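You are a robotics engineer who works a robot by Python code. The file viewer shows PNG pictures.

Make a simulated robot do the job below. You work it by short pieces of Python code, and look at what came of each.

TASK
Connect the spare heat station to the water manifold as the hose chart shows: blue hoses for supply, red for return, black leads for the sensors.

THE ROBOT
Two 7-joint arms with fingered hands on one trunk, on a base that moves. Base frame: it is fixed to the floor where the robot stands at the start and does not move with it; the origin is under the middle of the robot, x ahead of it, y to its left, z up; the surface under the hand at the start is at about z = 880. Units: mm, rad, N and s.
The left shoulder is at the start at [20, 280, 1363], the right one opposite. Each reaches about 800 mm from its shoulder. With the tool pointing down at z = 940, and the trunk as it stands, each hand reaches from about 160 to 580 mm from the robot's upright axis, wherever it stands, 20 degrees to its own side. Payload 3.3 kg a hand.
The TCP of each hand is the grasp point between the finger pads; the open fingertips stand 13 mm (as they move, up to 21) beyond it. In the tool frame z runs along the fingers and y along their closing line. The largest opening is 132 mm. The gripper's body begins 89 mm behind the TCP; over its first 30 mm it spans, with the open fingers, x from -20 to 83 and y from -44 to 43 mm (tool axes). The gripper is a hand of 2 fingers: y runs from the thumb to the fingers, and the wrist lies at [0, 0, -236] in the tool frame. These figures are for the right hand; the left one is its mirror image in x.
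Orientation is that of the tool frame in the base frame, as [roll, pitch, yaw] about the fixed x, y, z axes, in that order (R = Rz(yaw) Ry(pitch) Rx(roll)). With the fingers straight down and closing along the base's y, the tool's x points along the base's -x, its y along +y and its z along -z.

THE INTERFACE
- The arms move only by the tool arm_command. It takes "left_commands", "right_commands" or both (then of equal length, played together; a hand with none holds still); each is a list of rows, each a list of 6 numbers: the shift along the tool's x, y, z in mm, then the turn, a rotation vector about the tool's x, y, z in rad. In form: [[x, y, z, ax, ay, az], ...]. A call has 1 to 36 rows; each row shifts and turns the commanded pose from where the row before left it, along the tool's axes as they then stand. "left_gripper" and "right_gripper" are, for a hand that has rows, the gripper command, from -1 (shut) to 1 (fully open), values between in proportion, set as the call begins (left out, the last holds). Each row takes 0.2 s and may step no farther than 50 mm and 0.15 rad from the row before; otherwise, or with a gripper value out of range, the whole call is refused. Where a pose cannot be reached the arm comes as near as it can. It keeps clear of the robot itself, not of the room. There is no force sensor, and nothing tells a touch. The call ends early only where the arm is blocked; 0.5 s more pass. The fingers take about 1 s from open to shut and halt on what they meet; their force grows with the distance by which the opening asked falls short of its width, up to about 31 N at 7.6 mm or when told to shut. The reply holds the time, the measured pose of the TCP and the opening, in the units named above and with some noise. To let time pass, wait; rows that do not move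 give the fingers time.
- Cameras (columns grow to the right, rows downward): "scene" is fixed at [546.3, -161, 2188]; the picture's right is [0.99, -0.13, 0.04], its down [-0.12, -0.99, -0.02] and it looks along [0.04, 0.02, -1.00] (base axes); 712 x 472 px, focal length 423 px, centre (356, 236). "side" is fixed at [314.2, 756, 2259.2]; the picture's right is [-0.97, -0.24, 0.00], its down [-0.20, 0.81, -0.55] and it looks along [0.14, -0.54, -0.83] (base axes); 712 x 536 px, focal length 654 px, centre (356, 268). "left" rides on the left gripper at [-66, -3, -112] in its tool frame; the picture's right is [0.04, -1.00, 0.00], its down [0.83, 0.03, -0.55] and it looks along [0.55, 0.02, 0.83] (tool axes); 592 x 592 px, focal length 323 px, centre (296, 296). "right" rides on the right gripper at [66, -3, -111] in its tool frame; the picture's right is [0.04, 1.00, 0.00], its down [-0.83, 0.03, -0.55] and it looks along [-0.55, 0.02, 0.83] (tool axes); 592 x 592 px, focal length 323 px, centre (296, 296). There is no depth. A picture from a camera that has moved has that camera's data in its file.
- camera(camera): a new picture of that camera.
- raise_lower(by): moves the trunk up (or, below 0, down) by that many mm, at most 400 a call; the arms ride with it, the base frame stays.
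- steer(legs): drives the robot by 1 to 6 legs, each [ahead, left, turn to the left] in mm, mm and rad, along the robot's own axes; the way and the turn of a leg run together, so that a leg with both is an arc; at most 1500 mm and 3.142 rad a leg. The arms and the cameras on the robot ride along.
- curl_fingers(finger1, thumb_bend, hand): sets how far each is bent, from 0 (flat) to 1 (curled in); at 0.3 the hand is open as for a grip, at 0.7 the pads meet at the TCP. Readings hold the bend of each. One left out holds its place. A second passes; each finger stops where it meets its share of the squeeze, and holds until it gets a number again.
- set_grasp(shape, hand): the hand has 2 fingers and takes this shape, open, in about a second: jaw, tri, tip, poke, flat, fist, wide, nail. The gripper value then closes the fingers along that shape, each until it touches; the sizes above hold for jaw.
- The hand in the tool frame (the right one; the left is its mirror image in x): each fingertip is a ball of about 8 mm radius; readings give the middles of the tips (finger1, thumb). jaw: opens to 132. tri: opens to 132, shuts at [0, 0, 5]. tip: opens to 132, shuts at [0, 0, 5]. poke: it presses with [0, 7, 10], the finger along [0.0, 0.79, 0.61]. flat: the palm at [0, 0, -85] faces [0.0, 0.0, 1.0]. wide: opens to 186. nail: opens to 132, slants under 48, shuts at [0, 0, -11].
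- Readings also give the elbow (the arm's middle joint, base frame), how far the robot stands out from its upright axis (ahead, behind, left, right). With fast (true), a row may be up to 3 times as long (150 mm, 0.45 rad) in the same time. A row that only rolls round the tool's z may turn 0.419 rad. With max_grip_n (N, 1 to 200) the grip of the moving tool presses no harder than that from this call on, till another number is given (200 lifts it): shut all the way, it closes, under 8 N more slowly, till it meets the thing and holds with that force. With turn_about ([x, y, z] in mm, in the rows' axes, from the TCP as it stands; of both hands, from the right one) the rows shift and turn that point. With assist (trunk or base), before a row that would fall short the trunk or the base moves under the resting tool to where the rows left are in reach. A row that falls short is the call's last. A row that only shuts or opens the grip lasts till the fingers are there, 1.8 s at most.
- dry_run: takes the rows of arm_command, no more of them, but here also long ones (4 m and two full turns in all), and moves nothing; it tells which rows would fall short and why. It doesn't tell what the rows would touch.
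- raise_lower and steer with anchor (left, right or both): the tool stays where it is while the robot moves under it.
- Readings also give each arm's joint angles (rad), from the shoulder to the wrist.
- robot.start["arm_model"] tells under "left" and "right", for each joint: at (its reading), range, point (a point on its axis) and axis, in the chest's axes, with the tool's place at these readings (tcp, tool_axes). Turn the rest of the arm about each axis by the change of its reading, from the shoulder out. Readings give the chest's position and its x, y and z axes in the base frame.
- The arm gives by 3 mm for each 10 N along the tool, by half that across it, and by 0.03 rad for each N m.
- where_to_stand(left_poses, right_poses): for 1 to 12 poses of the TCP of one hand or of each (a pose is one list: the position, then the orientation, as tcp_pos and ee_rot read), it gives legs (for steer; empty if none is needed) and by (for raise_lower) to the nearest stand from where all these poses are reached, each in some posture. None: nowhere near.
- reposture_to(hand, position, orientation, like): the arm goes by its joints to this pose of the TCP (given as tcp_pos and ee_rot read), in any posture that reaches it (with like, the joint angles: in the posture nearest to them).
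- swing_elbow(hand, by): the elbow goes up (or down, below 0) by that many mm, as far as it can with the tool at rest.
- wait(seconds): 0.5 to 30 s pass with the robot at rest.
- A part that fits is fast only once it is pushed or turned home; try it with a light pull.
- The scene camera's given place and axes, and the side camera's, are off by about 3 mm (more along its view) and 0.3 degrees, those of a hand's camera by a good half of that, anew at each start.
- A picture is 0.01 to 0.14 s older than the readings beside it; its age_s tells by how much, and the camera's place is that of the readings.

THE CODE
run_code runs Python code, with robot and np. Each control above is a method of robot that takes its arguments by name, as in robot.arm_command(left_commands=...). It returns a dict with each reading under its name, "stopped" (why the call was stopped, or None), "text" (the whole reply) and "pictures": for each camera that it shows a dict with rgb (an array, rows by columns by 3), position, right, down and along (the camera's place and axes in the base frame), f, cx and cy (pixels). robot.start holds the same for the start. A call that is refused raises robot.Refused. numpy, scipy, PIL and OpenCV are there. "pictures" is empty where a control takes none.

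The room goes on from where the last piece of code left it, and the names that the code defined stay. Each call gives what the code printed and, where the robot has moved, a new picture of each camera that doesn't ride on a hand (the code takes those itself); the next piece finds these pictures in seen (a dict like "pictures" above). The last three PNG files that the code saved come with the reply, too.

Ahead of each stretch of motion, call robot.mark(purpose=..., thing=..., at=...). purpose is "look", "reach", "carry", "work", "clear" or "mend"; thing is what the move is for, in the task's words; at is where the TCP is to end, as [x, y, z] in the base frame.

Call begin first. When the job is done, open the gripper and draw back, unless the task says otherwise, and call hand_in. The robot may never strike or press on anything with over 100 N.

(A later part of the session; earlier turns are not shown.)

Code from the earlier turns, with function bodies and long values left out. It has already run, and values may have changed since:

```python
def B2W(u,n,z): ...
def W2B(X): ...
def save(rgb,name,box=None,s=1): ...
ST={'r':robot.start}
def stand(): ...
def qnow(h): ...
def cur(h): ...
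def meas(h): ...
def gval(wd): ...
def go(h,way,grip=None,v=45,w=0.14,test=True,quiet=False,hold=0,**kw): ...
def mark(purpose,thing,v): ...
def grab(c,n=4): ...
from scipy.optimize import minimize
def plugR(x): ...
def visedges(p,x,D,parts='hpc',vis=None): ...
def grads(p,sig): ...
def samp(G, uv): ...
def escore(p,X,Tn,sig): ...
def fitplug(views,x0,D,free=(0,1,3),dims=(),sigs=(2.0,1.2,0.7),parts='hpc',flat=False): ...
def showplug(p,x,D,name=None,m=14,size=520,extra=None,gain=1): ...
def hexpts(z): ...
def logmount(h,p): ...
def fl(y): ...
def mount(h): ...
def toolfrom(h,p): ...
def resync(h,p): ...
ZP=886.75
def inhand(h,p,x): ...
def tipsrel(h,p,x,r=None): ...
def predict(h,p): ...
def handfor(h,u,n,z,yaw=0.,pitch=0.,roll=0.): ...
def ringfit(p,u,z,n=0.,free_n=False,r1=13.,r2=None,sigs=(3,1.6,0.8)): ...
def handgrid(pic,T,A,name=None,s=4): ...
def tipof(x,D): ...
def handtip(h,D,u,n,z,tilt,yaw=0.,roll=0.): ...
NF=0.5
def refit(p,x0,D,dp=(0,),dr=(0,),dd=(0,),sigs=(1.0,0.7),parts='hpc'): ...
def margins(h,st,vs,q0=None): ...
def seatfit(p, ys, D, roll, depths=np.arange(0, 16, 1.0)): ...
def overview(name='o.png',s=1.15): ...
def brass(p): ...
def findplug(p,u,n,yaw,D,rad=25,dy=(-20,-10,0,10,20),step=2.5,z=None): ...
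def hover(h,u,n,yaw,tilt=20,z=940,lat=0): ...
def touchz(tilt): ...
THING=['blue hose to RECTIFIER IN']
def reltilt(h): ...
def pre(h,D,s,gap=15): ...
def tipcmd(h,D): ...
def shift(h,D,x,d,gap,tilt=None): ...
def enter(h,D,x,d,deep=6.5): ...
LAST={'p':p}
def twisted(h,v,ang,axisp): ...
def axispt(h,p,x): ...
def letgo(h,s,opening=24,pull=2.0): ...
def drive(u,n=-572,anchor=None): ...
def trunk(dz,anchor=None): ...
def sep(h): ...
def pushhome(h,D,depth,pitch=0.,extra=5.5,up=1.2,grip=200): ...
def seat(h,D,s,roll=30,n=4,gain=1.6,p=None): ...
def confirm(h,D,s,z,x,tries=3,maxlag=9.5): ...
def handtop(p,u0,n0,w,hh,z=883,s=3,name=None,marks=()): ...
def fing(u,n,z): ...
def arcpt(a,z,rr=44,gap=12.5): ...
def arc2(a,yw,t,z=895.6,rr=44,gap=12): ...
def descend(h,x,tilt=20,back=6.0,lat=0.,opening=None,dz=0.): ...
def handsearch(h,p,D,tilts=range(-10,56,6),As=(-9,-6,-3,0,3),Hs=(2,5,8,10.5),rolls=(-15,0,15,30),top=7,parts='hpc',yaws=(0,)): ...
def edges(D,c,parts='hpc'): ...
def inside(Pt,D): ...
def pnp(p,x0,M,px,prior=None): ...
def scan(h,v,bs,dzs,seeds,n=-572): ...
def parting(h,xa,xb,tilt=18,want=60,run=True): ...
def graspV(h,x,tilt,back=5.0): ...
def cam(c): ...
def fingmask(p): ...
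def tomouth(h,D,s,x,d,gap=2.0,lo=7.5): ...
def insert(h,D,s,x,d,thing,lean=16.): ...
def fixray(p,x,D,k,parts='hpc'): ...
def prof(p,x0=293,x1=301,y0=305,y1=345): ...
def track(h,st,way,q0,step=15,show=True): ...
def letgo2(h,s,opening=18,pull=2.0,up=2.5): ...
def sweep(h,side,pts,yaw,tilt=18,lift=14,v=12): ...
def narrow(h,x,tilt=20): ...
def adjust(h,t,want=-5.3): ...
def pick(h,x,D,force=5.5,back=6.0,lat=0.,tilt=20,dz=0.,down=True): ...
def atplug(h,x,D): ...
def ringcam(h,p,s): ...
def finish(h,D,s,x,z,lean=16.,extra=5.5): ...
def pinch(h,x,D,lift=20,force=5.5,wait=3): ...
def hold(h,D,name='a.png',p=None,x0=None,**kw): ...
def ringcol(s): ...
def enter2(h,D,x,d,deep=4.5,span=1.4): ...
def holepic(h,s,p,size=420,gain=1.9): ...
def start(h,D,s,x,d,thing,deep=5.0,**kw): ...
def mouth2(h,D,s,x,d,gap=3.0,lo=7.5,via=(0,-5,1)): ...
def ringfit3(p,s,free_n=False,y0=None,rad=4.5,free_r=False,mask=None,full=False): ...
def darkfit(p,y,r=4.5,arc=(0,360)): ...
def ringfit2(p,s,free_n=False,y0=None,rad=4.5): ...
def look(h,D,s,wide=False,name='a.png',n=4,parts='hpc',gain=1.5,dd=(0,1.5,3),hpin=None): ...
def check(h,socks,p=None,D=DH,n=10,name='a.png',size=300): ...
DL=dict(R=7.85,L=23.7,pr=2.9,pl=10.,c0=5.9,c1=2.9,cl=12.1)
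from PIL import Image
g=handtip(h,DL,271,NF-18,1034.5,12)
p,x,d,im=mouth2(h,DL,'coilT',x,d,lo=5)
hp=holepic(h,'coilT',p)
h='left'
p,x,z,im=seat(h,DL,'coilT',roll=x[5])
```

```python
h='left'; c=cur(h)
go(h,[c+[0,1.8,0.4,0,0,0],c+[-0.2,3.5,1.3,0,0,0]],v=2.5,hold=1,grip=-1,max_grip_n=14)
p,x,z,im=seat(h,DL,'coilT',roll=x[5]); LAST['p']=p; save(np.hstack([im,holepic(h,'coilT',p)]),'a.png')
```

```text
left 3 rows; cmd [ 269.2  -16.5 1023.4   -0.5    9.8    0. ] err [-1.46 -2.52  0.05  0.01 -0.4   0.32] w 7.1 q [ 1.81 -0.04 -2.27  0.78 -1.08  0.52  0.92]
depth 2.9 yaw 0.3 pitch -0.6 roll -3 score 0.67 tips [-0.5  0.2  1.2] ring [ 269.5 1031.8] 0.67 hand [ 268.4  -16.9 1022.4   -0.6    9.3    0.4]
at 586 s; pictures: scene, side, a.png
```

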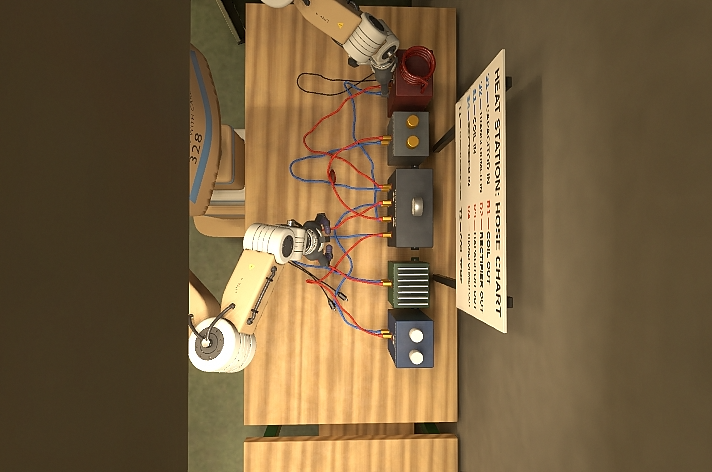

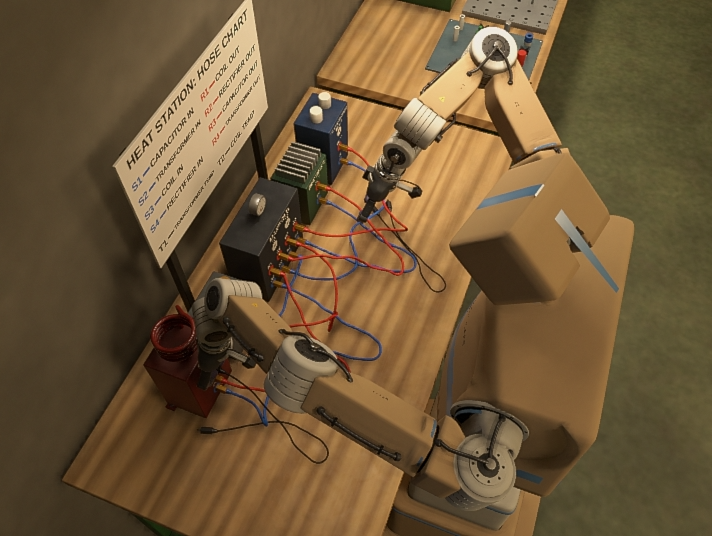

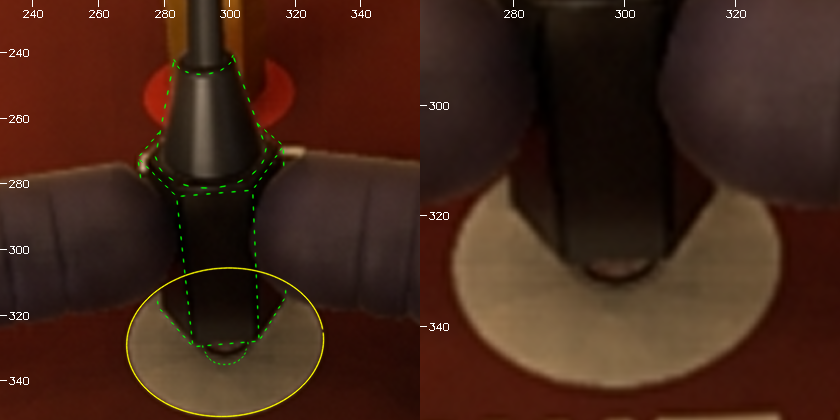

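```python
h='left'; s='coilT'; ims=[]
pushhome(h,DL,z[0],0.,extra=5.0,up=1.6)
p,x,z,im=seat(h,DL,s,roll=x[5]); ims+=[im,holepic(h,s,p)]; print('lag',(cur(h)-meas(h)).round(1),sep(h))
save(np.hstack(ims),'a.png')
```

```text
left 6 rows; cmd [ 269.2   -6.4 1025.    -0.5    9.8    0. ] err [-0.31 -5.8  -1.65  0.11 -0.74  0.26] w 5.9 q [ 1.78 -0.12 -2.37  0.63 -1.06  0.65  0.89]
depth 8.6 yaw 1.5 pitch 0.1 roll -3 score 0.73 tips [ 0.2 -0.5  1.6] ring [ 269.7 1033.4] 0.63 hand [ 268.3  -10.1 1023.5   -0.4    8.9    0.4]
lag [ 0.3  5.8  1.6 -0.1  0.7 -0.3] 24.3
at 587 s; pictures: scene, side, a.png
```

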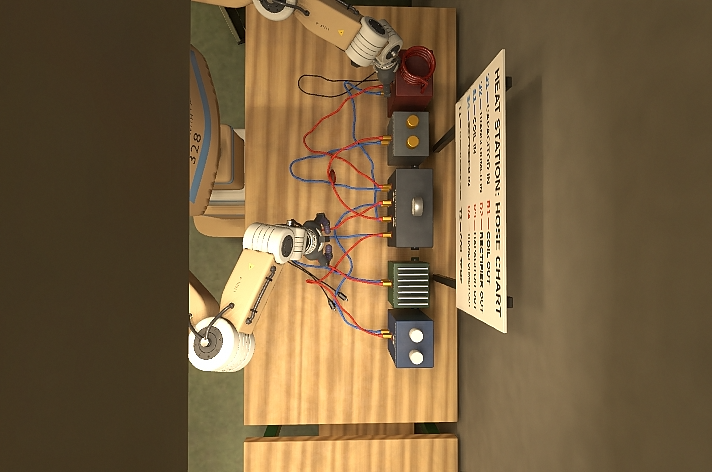

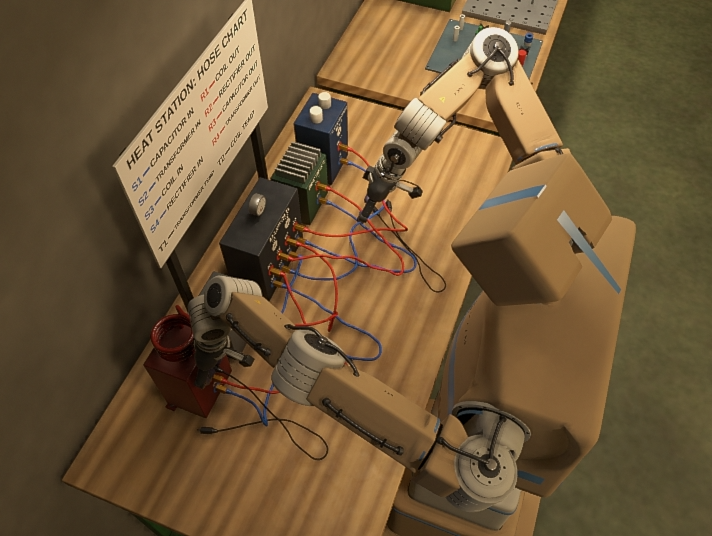

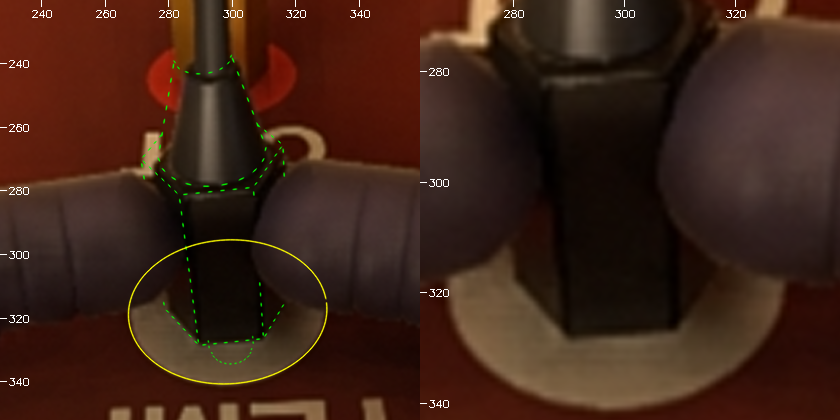

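```python
h='left'; s='coilT'; p0=p
c=cur(h); go(h,[c+[0.2,2.4,0,0,0,0]],v=3,hold=1)
p,x,z,im=seat(h,DL,s,roll=x[5]); print('lag',(cur(h)-meas(h)).round(1),sep(h))
save(np.hstack([im,holepic(h,s,p0),holepic(h,s,p)]),'a.png')
```

```text
left 2 rows; cmd [ 269.4   -4.  1025.    -0.5    9.8    0. ] err [-1.51 -7.37 -2.25  0.11 -0.86  0.26] w 5.8 q [ 1.77 -0.13 -2.4   0.6  -1.06  0.68  0.88]
depth 8.7 yaw 1.5 pitch -0.1 roll -4 score 0.71 tips [-0.4 -0.5  2.8] ring [ 270.2 1032.3] 0.64 hand [ 268.7  -10.6 1023.7   -0.4    8.9    0.2]
lag [ 1.5  7.4  2.2 -0.1  0.9 -0.3] 24.3
at 588 s; pictures: scene, side, a.png
```

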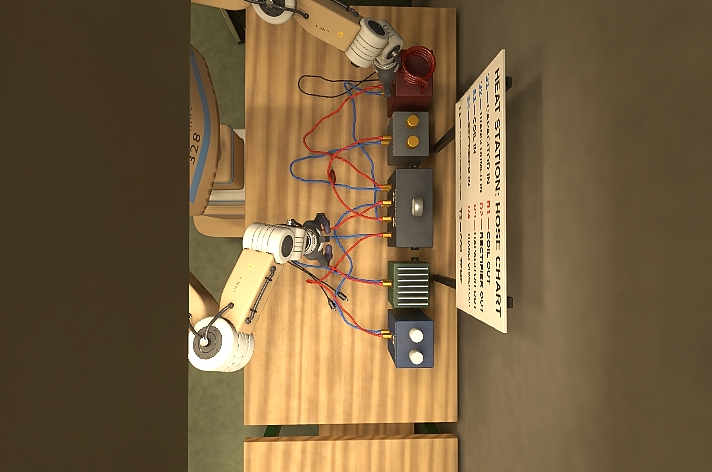

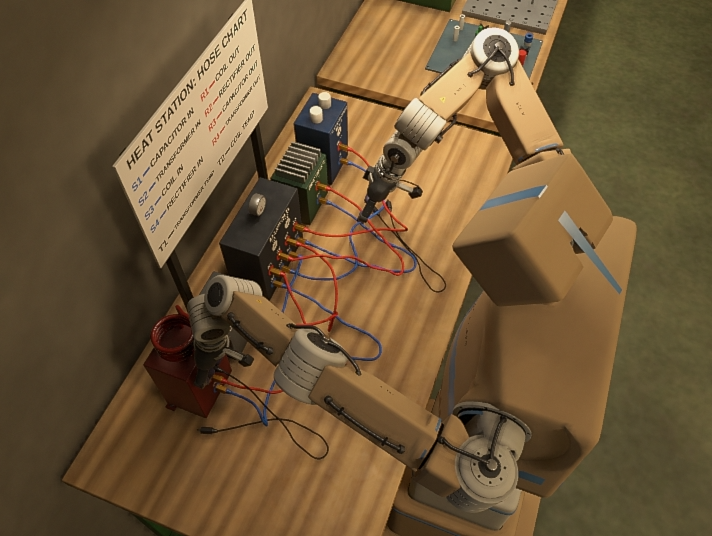

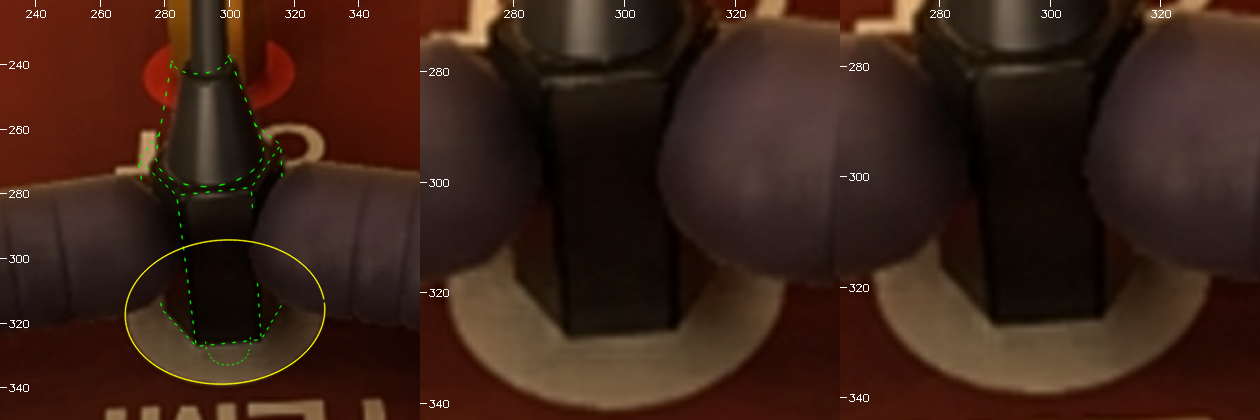

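```python
h='left'; s='coilT'
g=letgo2(h,s,opening=24,up=1.5)
p,x,z,im=seat(h,DL,s,roll=x[5]); save(np.hstack([im,holepic(h,s,p)]),'a.png'); overview()
```

```text
pull: hand moved [-0.2 -0.2  0.1] lag 2.3
sep 39.9 err [-0.4 -0.2  0.4]
depth 8.7 yaw 2.6 pitch -1.1 roll -2 score 0.66 tips [ 1.  -3.2  4. ] ring [ 270.8 1035. ] 0.59 hand [ 267.4   -9.4 1027.8   -0.5    9.6    0.3]
at 591 s; pictures: scene, side, a.png, o.png
```

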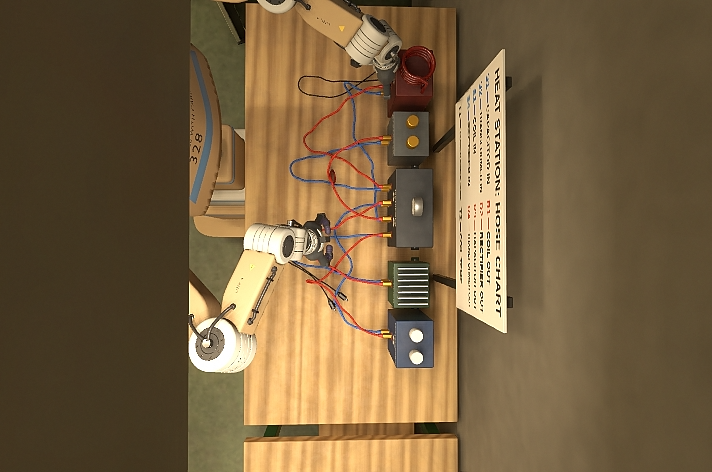

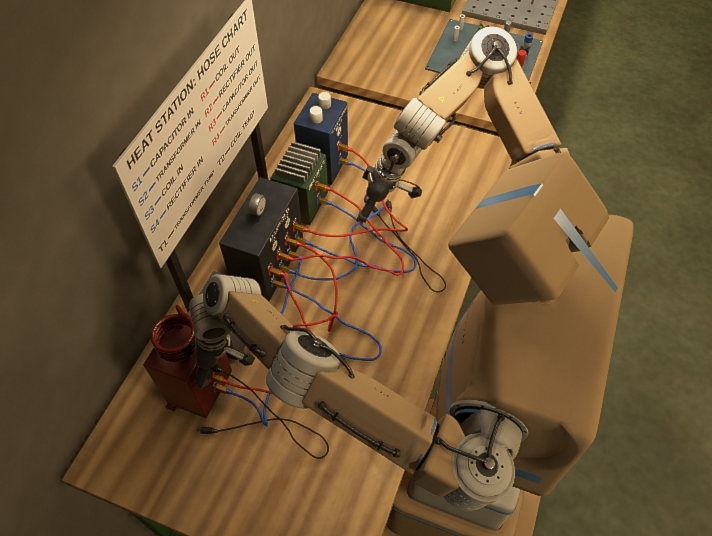

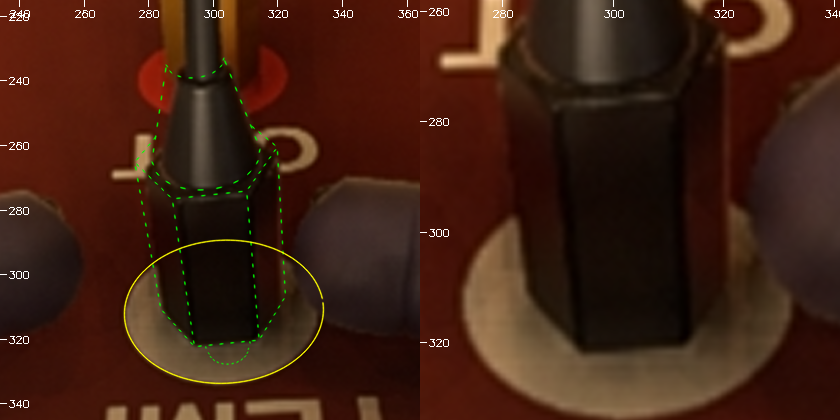

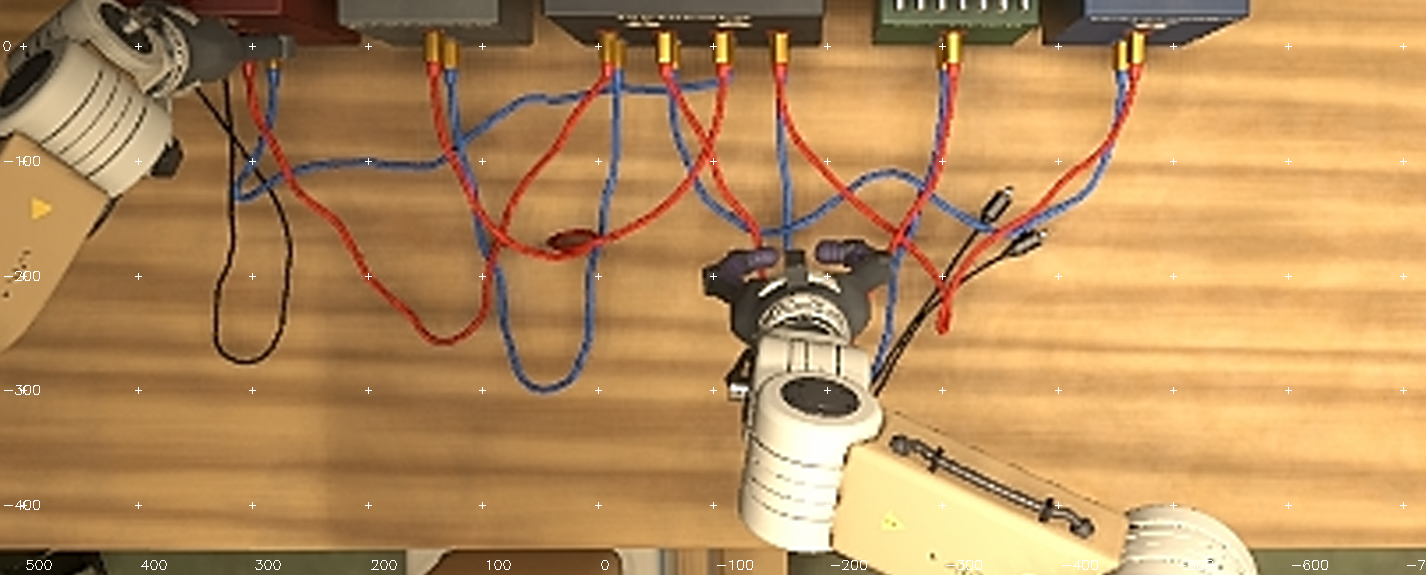

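```python
ys,sc,X=ringfit2(p,'coilT')
def mkD(w): return dict(R=w[0],L=w[1],pr=2.8,pl=9.5,c0=w[2],c1=w[3],cl=w[4])
def mkx(w,D_):
    x=np.array([0,0,0,w[6],w[7],w[8]]); x[:3]=W2B(B2W(ys[0],ys[2],ys[1])-plugR(x)[:,0]*(D_['L']/2+w[5])); return x
w=np.array([7.5,23.,5.6,2.8,11.5,0.8,2,-1,-2])
for sig in (1.2,0.7,0.7):
    v=visedges(p,mkx(w,mkD(w)),mkD(w),'hc')[2]
    o=minimize(lambda ww:-escore(p,*visedges(p,mkx(ww,mkD(ww)),mkD(ww),'hc',v)[:2],sig),w,method='Nelder-Mead',options=dict(initial_simplex=w+np.vstack([np.zeros(9),np.diag([.3,.7,.3,.3,.7,.7,1.5,1.5,4])]),xatol=.02,fatol=1e-4,maxiter=3000)); w=o.x; print(w.round(2),-o.fun)
save(showplug(p,mkx(w,mkD(w)),mkD(w),size=600,m=14,gain=2.2,extra=[(X,(255,255,0))]),'a.png')
sd=grab('side',4); Image.fromarray(np.clip(sd['rgb'][370:480,180:345],0,255).astype(np.uint8)).resize((1320,880),Image.LANCZOS).save('b.png')
```

```text
[ 7.57 22.59  5.5   2.61 11.81  0.19  1.86 -0.03 -0.81] 0.8049737524336182
[ 7.48 22.28  5.6   2.6  11.85 -0.03  1.81  1.28  1.91] 0.7221558604868584
[ 7.5  22.28  5.73  2.53 11.75 -0.03  1.73  1.39  2.  ] 0.7245810908061279
at 591 s; pictures: a.png, b.png
```

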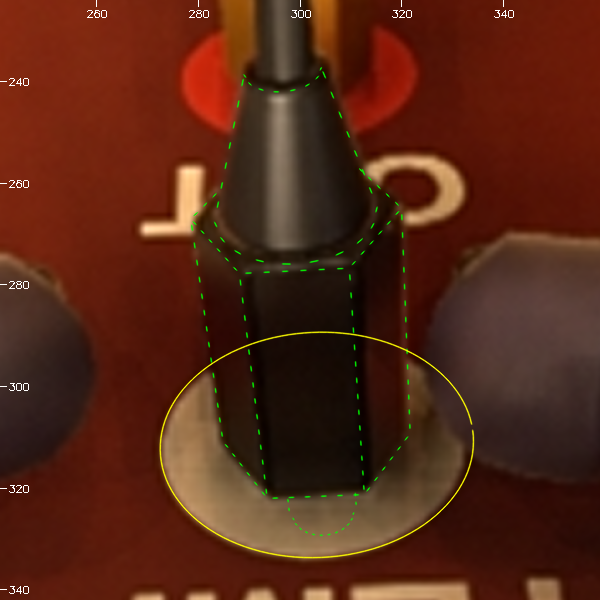

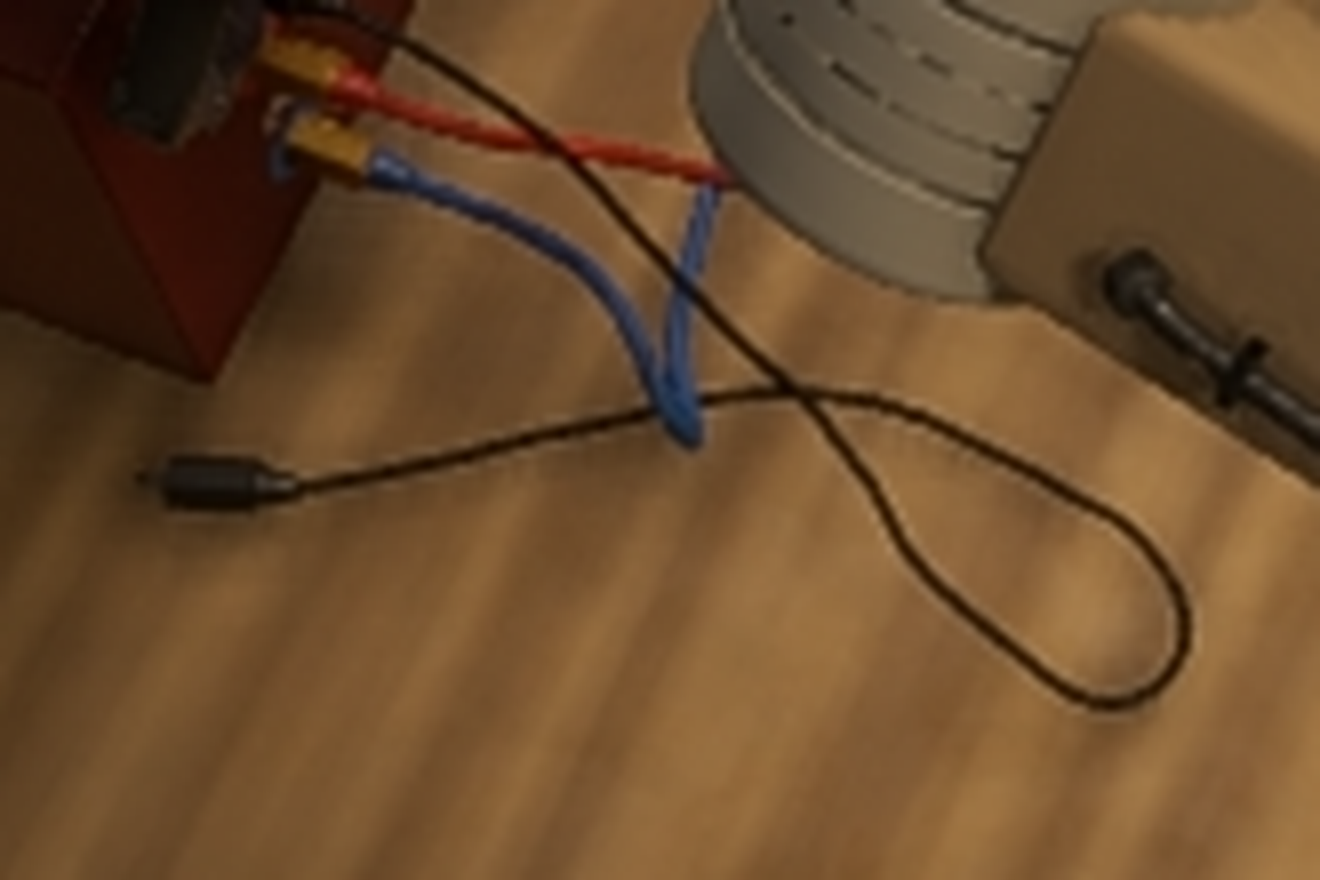

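```python
for s in ('coilT','coilO','coilI'):
    ys,sc,X=ringfit2(p,s,rad=6); y2,sc2,_=ringfit2(p,s,free_n=True,y0=ys,rad=0.1); print(s,ys.round(1),round(sc,2),y2.round(1),round(sc2,2))
def onz(p,px,py,z):
    d=p['along']*p['f']+p['right']*(px-p['cx'])+p['down']*(py-p['cy']); t=(z-p['position'][2])/d[2]; return W2B(p['position']+t*d)
for a,b in((205,483),(140,478),(300,490),(680,405),(800,392)): print(onz(sd,180+a/8,370+b/8,ZP).round(0))
Image.fromarray(np.clip(np.rot90(p['rgb'],2)*1.5,0,255).astype(np.uint8)).resize((1000,1000),Image.LANCZOS).save('b.png')
```

```text
coilT [ 270.8 1035.     0.5   12.5] 0.59 [ 270.5 1032.4    3.6   12.5] 0.65
coilO [270.6 982.5   0.5  12.5] 0.37 [270.6 978.9   3.   12.5] 0.4
coilI [270.5 929.6   0.5  12.5] 0.41 [270.5 926.    2.4  12.5] 0.36
[359. -12. 887.]
[364.   5. 887.]
[351. -37. 887.]
[ 292. -122.  887.]
[ 277. -151.  887.]
at 591 s; pictures: b.png
```

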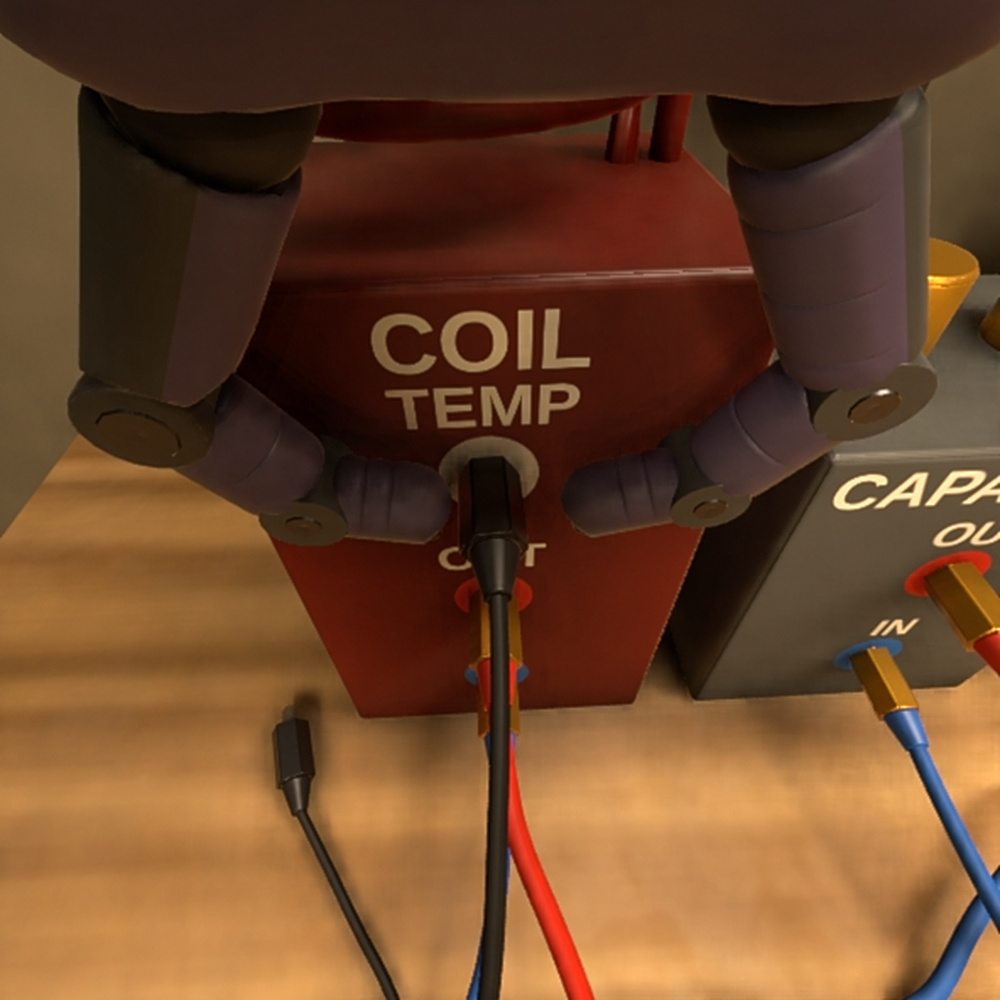

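```python
h='left'; DL=dict(R=7.75,L=23.1,pr=2.85,pl=9.5,c0=5.85,c1=2.7,cl=12.0)
x,sc_=findplug(p,359,-12,17,DL,rad=15); print(x.round(1),sc_)
g=cur(h); hv=[x[0]+23,x[1]-12,945,0,18,0]
_=track(h,stand(),[list(g),list(g+[0,-8,22,0,0,0]),[340,-45,1050,0,16,0],[hv[0]+8,hv[1]-8,1000,0,18,0],hv,[hv[0],hv[1],897,0,18,0],[hv[0]+65,hv[1],897,0,18,0]],qnow(h))
```

```text
[357.9  -9.6 886.8  17.5   0.   -2. ] 0.8148696189946134
[ 267.  -20. 1048.   -1.   10.    0.] (0.28, 3) [ 1.83 -0.07 -2.28  0.73 -1.11  0.58  0.89]
[ 340.  -45. 1050.    0.   16.    0.] (0.34, 5) [ 1.92  0.36 -2.1   1.34 -1.09  0.18  1.01]
[ 389.  -30. 1000.    0.   18.    0.] (0.4, 5) [ 1.79  0.46 -2.1   1.28 -1.    0.07  0.86]
[381. -22. 945.   0.  18.   0.] (0.48, 3) [ 1.62  0.41 -2.06  1.13 -0.94  0.01  0.79]
[381. -22. 897.   0.  18.   0.] (0.52, 3) [ 1.48  0.38 -2.01  1.01 -0.88 -0.03  0.71]
[446. -22. 897.   0.  18.   0.] (0.57, 3) [ 1.46  0.51 -1.97  0.97 -0.87  0.    0.54]
at 591 s; pictures: none, as the robot has not moved
```

```python
h='left'; THING[0]='black lead for T2'; g=cur(h); hv=[380,-19,935,0,18,0]
mark('reach',THING[0],hv)
go(h,[g+[0,-8,22,0,1,0],[285,-34,1066,0,13,0],[355,-40,1060,0,16,0],[384,-28,1000,0,18,0],hv],grip=gval(76),v=32,hold=1)
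p=fingmask(grab(h,3)); x,sc_=findplug(p,358,-10,17,DL,rad=8); print(x.round(1),sc_, 'sep',sep(h))
tp=[W2B(np.array(v)) for v in ST['r']['left_fingertips'].values()] if isinstance(ST['r']['left_fingertips'],dict) else ST['r']['left_fingertips']; print(tp)
Image.fromarray(np.clip(np.rot90(p['rgb'],2)*1.5,0,255).astype(np.uint8)).resize((900,900),Image.LANCZOS).save('b.png')
```

```text
left 12 rows; cmd [380. -19. 935.   0.  18.   0.] err [-1.53 -0.08  1.3  -0.19 -0.35  0.14] w 76.9 q [ 1.66  0.4  -2.13  1.17 -0.89  0.04  0.84]
[355.5 -11.6 886.8  17.7   0.    1.4] 0.8992940155409126 sep 91.7
[[0.5, 45.7, 4.8], [1.0, -46.0, 4.8]]
at 594 s; pictures: scene, side, b.png
```

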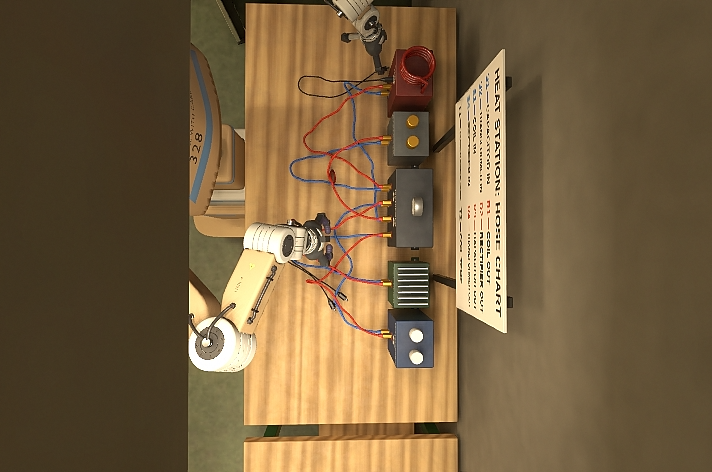

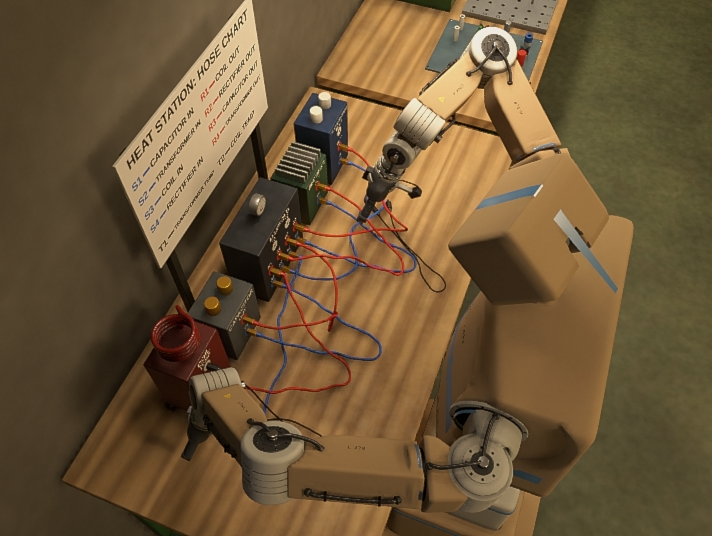

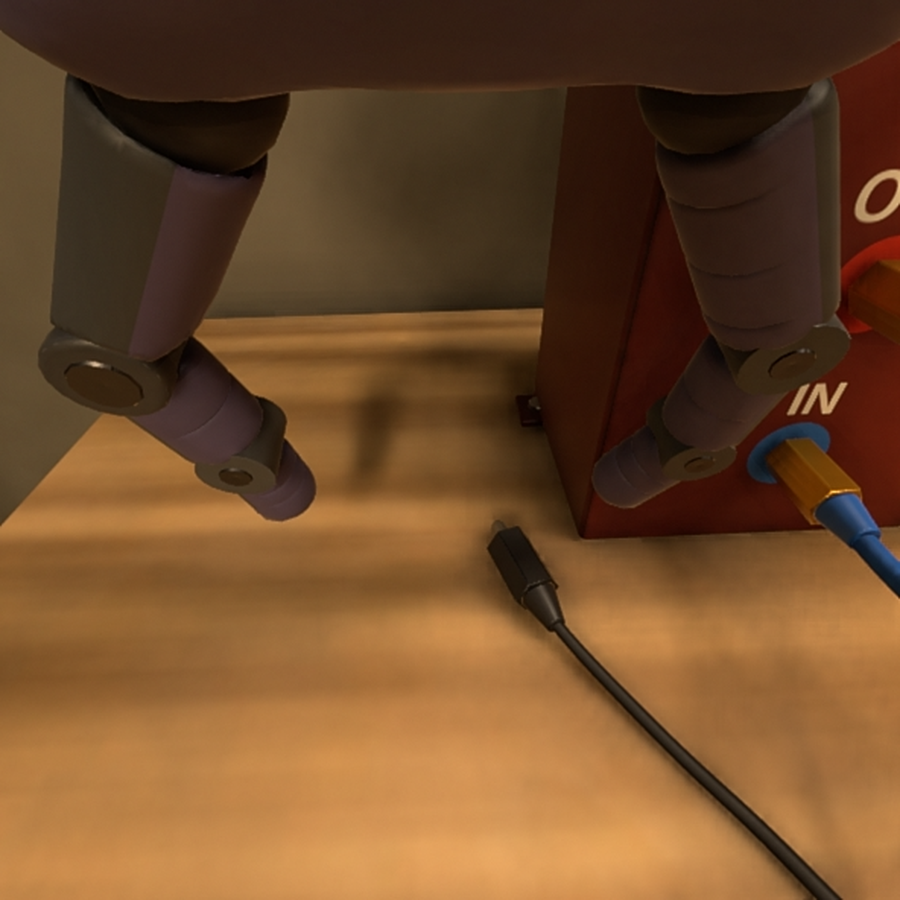

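```python
h='left'; side=-1; yaw=0; tilt=18
fw,lf=fl(yaw); t=np.radians(tilt); zt=880+9.4*np.cos(t)+5*np.sin(t)+5.2*np.cos(t)+2.0
def V_(f,z): return [*(np.array(f)-lf*side*46.-fw*5.2*np.sin(t)),z,yaw,tilt,0]
mark('reach',THING[0],V_((398,-23),zt))
go(h,[V_((333.5,-17.5),zt)],v=16,quiet=True); print(meas(h).round(1),zt)
go(h,[V_((398,-23),zt),V_((394,-23),zt+16)],v=12,quiet=True)
p=fingmask(grab(h,3)); x,sc_=findplug(p,414,-17,-5,DL,rad=18,dy=(-40,-30,-20,-10,0,10,20)); print(x.round(1),sc_)
save(showplug(p,x,DL,size=420,m=30,gain=1.4),'a.png')
Image.fromarray(np.clip(np.rot90(p['rgb'],2)*1.5,0,255).astype(np.uint8)).resize((900,900),Image.LANCZOS).save('b.png')
```

```text
[378.9 -19.1 898.1  -0.1  17.9   0.3] 897.430510109784
[396.7  -4.6 886.8 -42.8   0.   -3.9] 0.9297947672959508
at 598 s; pictures: scene, side, a.png, b.png
```

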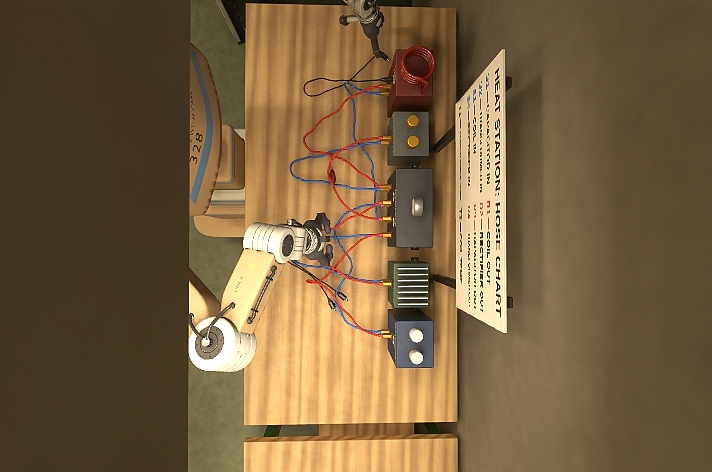

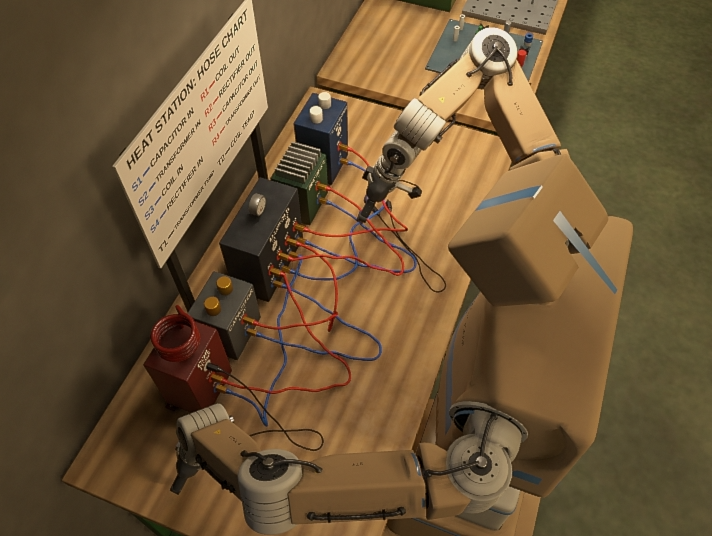

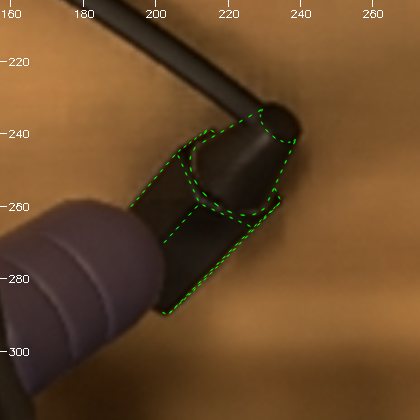

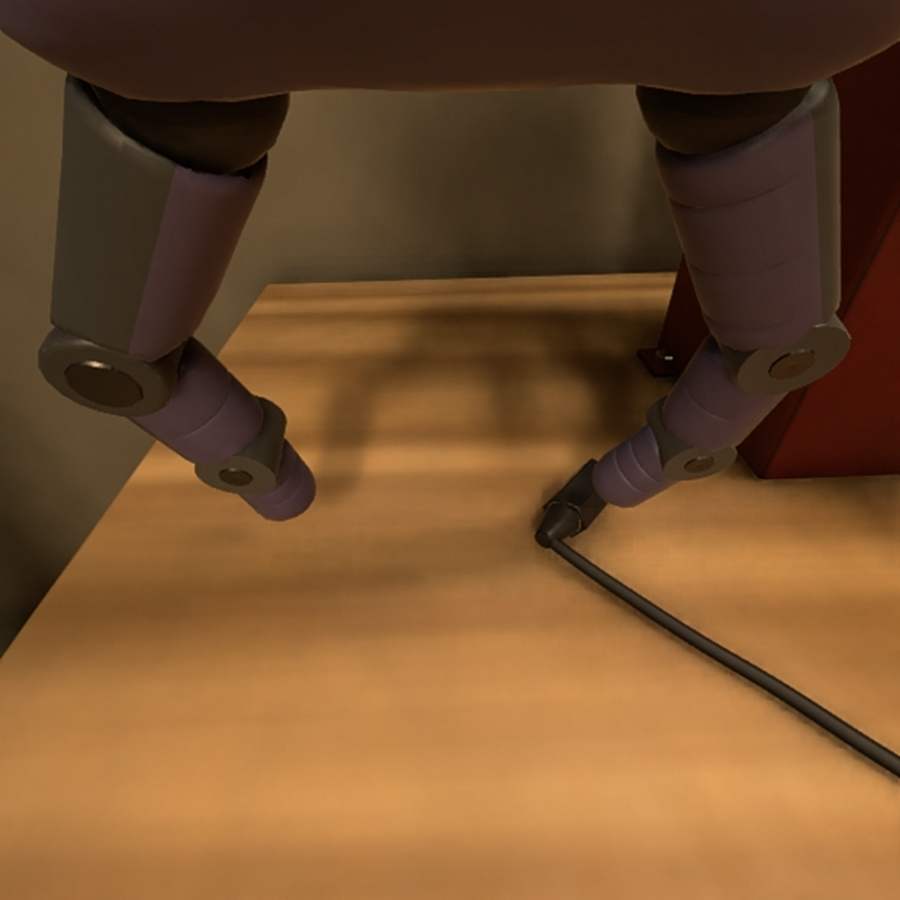

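```python
h='left'; g=graspV(h,x,16,6.); g[2]+=32; mark('reach',THING[0],g-[0,0,32,0,0,0])
go(h,[g],grip=gval(25),hold=1,v=20)
p=fingmask(grab(h,3)); x,sc_=findplug(p,x[0],x[1],x[3],DL,rad=10); print(x.round(1),round(sc_,2),'sep',round(sep(h),1))
save(showplug(p,x,DL,size=420,m=40,gain=1.4),'b.png')
assert sc_>0.7
p,x=pick(h,x,DL,tilt=16,back=6)
```

```text
left 8 rows; cmd [398.8  -6.8 909.5 -42.8  16.    0. ] err [-1.72  0.77  1.16  0.07 -0.01 -0.03] w 24.1 q [ 1.56  0.34 -2.27  0.77 -0.71  0.5  -0.04]
[398.1  -8.3 886.8 -42.7   0.    2.8] 0.84 sep 40.0
left 2 rows; cmd [400.1 -10.4 877.5 -42.7  16.    0. ] err [ 0.09  0.23  0.56 -0.06 -0.13 -0.14] w 24.5 q [ 1.47  0.31 -2.28  0.67 -0.65  0.52 -0.05]
at plug [395.7  -5.6 886.8 -42.6  -0.1   1.3] 0.79 tips [-8.1  1.5  2.9] (free [-7.8  1.6  3.4] 0.8 ) z 878.1 [[-0.6, 19.5, -10.3], [-0.3, -20.9, -11.5]]
at plug [398.7  -6.8 886.8 -42.1   1.    1.4] 0.8 tips [-3.4 -1.1  2.2] (free [-4.4 -1.   3.1] 0.81 ) z 878.6 [[-0.6, 19.5, -10.3], [0.0, -20.5, -11.1]]
sep [30.9, 28.6] 25.0
held: plug [396.7  -8.9 905.4 -43.3   1.1  -2.4] score [0.76, 0.76, 0.76] rel tilt [14.8, 14.8, 14.9] rel yaw -0.6 tips [-1.3  0.2  3.4]
at 605 s; pictures: scene, side, b.png, a.png
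```

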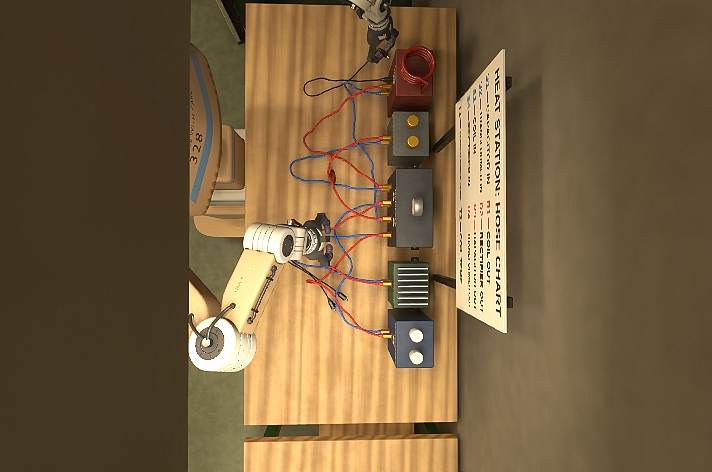

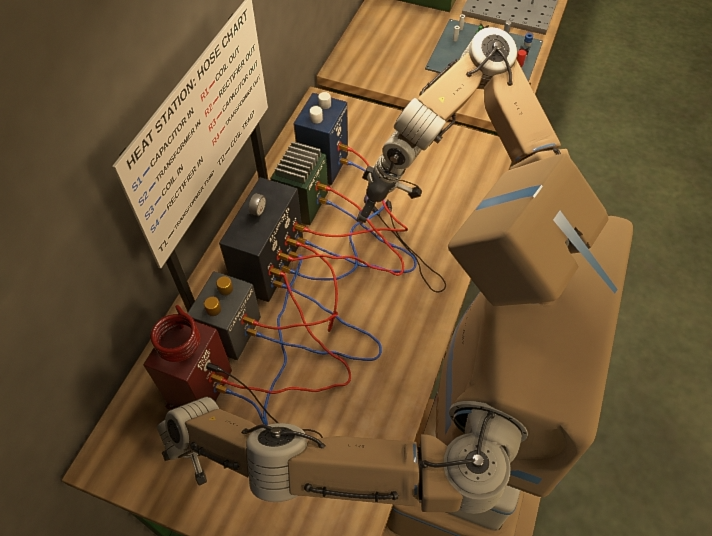

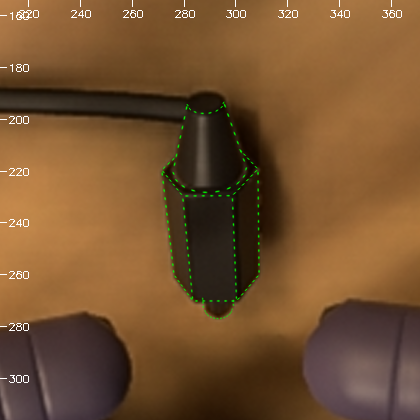

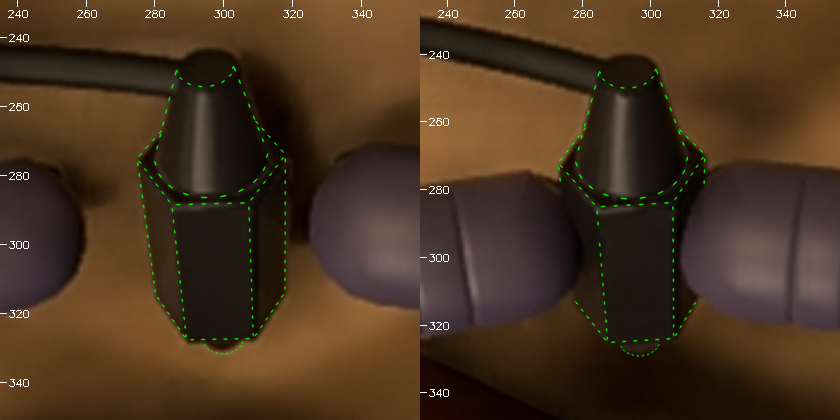

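```python
h='left'; print(sep(h),ST['r']['left_grip_width'])
way=[[412,-50,915,-35,16,0],[425,-130,935,-18,17,0],[415,-205,960,-5,18,0]]
mark('carry',THING[0],handtip(h,DL,-124.3,NF-18,1034.5,14))
go(h,way,grip=-1,max_grip_n=12,v=28); print(sep(h))
overview(); sd=grab('side',4); Image.fromarray(np.clip(sd['rgb'][350:500,180:400]*1.3,0,255).astype(np.uint8)).resize((1320,900),Image.LANCZOS).save('b.png')
p=fingmask(grab(h,3)); Image.fromarray(np.clip(np.rot90(p['rgb'],2)*1.5,0,255).astype(np.uint8)).resize((900,900),Image.LANCZOS).save('a.png')
```

```text
25.0 10.3
left 10 rows; cmd [ 415. -205.  960.   -5.   18.    0.] err [-1.56  1.23  0.9   0.07 -0.12  0.03] w 8.5 q [ 1.68  0.95 -1.96  2.17 -1.13 -0.4   1.07]
24.3
at 608 s; pictures: scene, side, o.png, b.png, a.png
```

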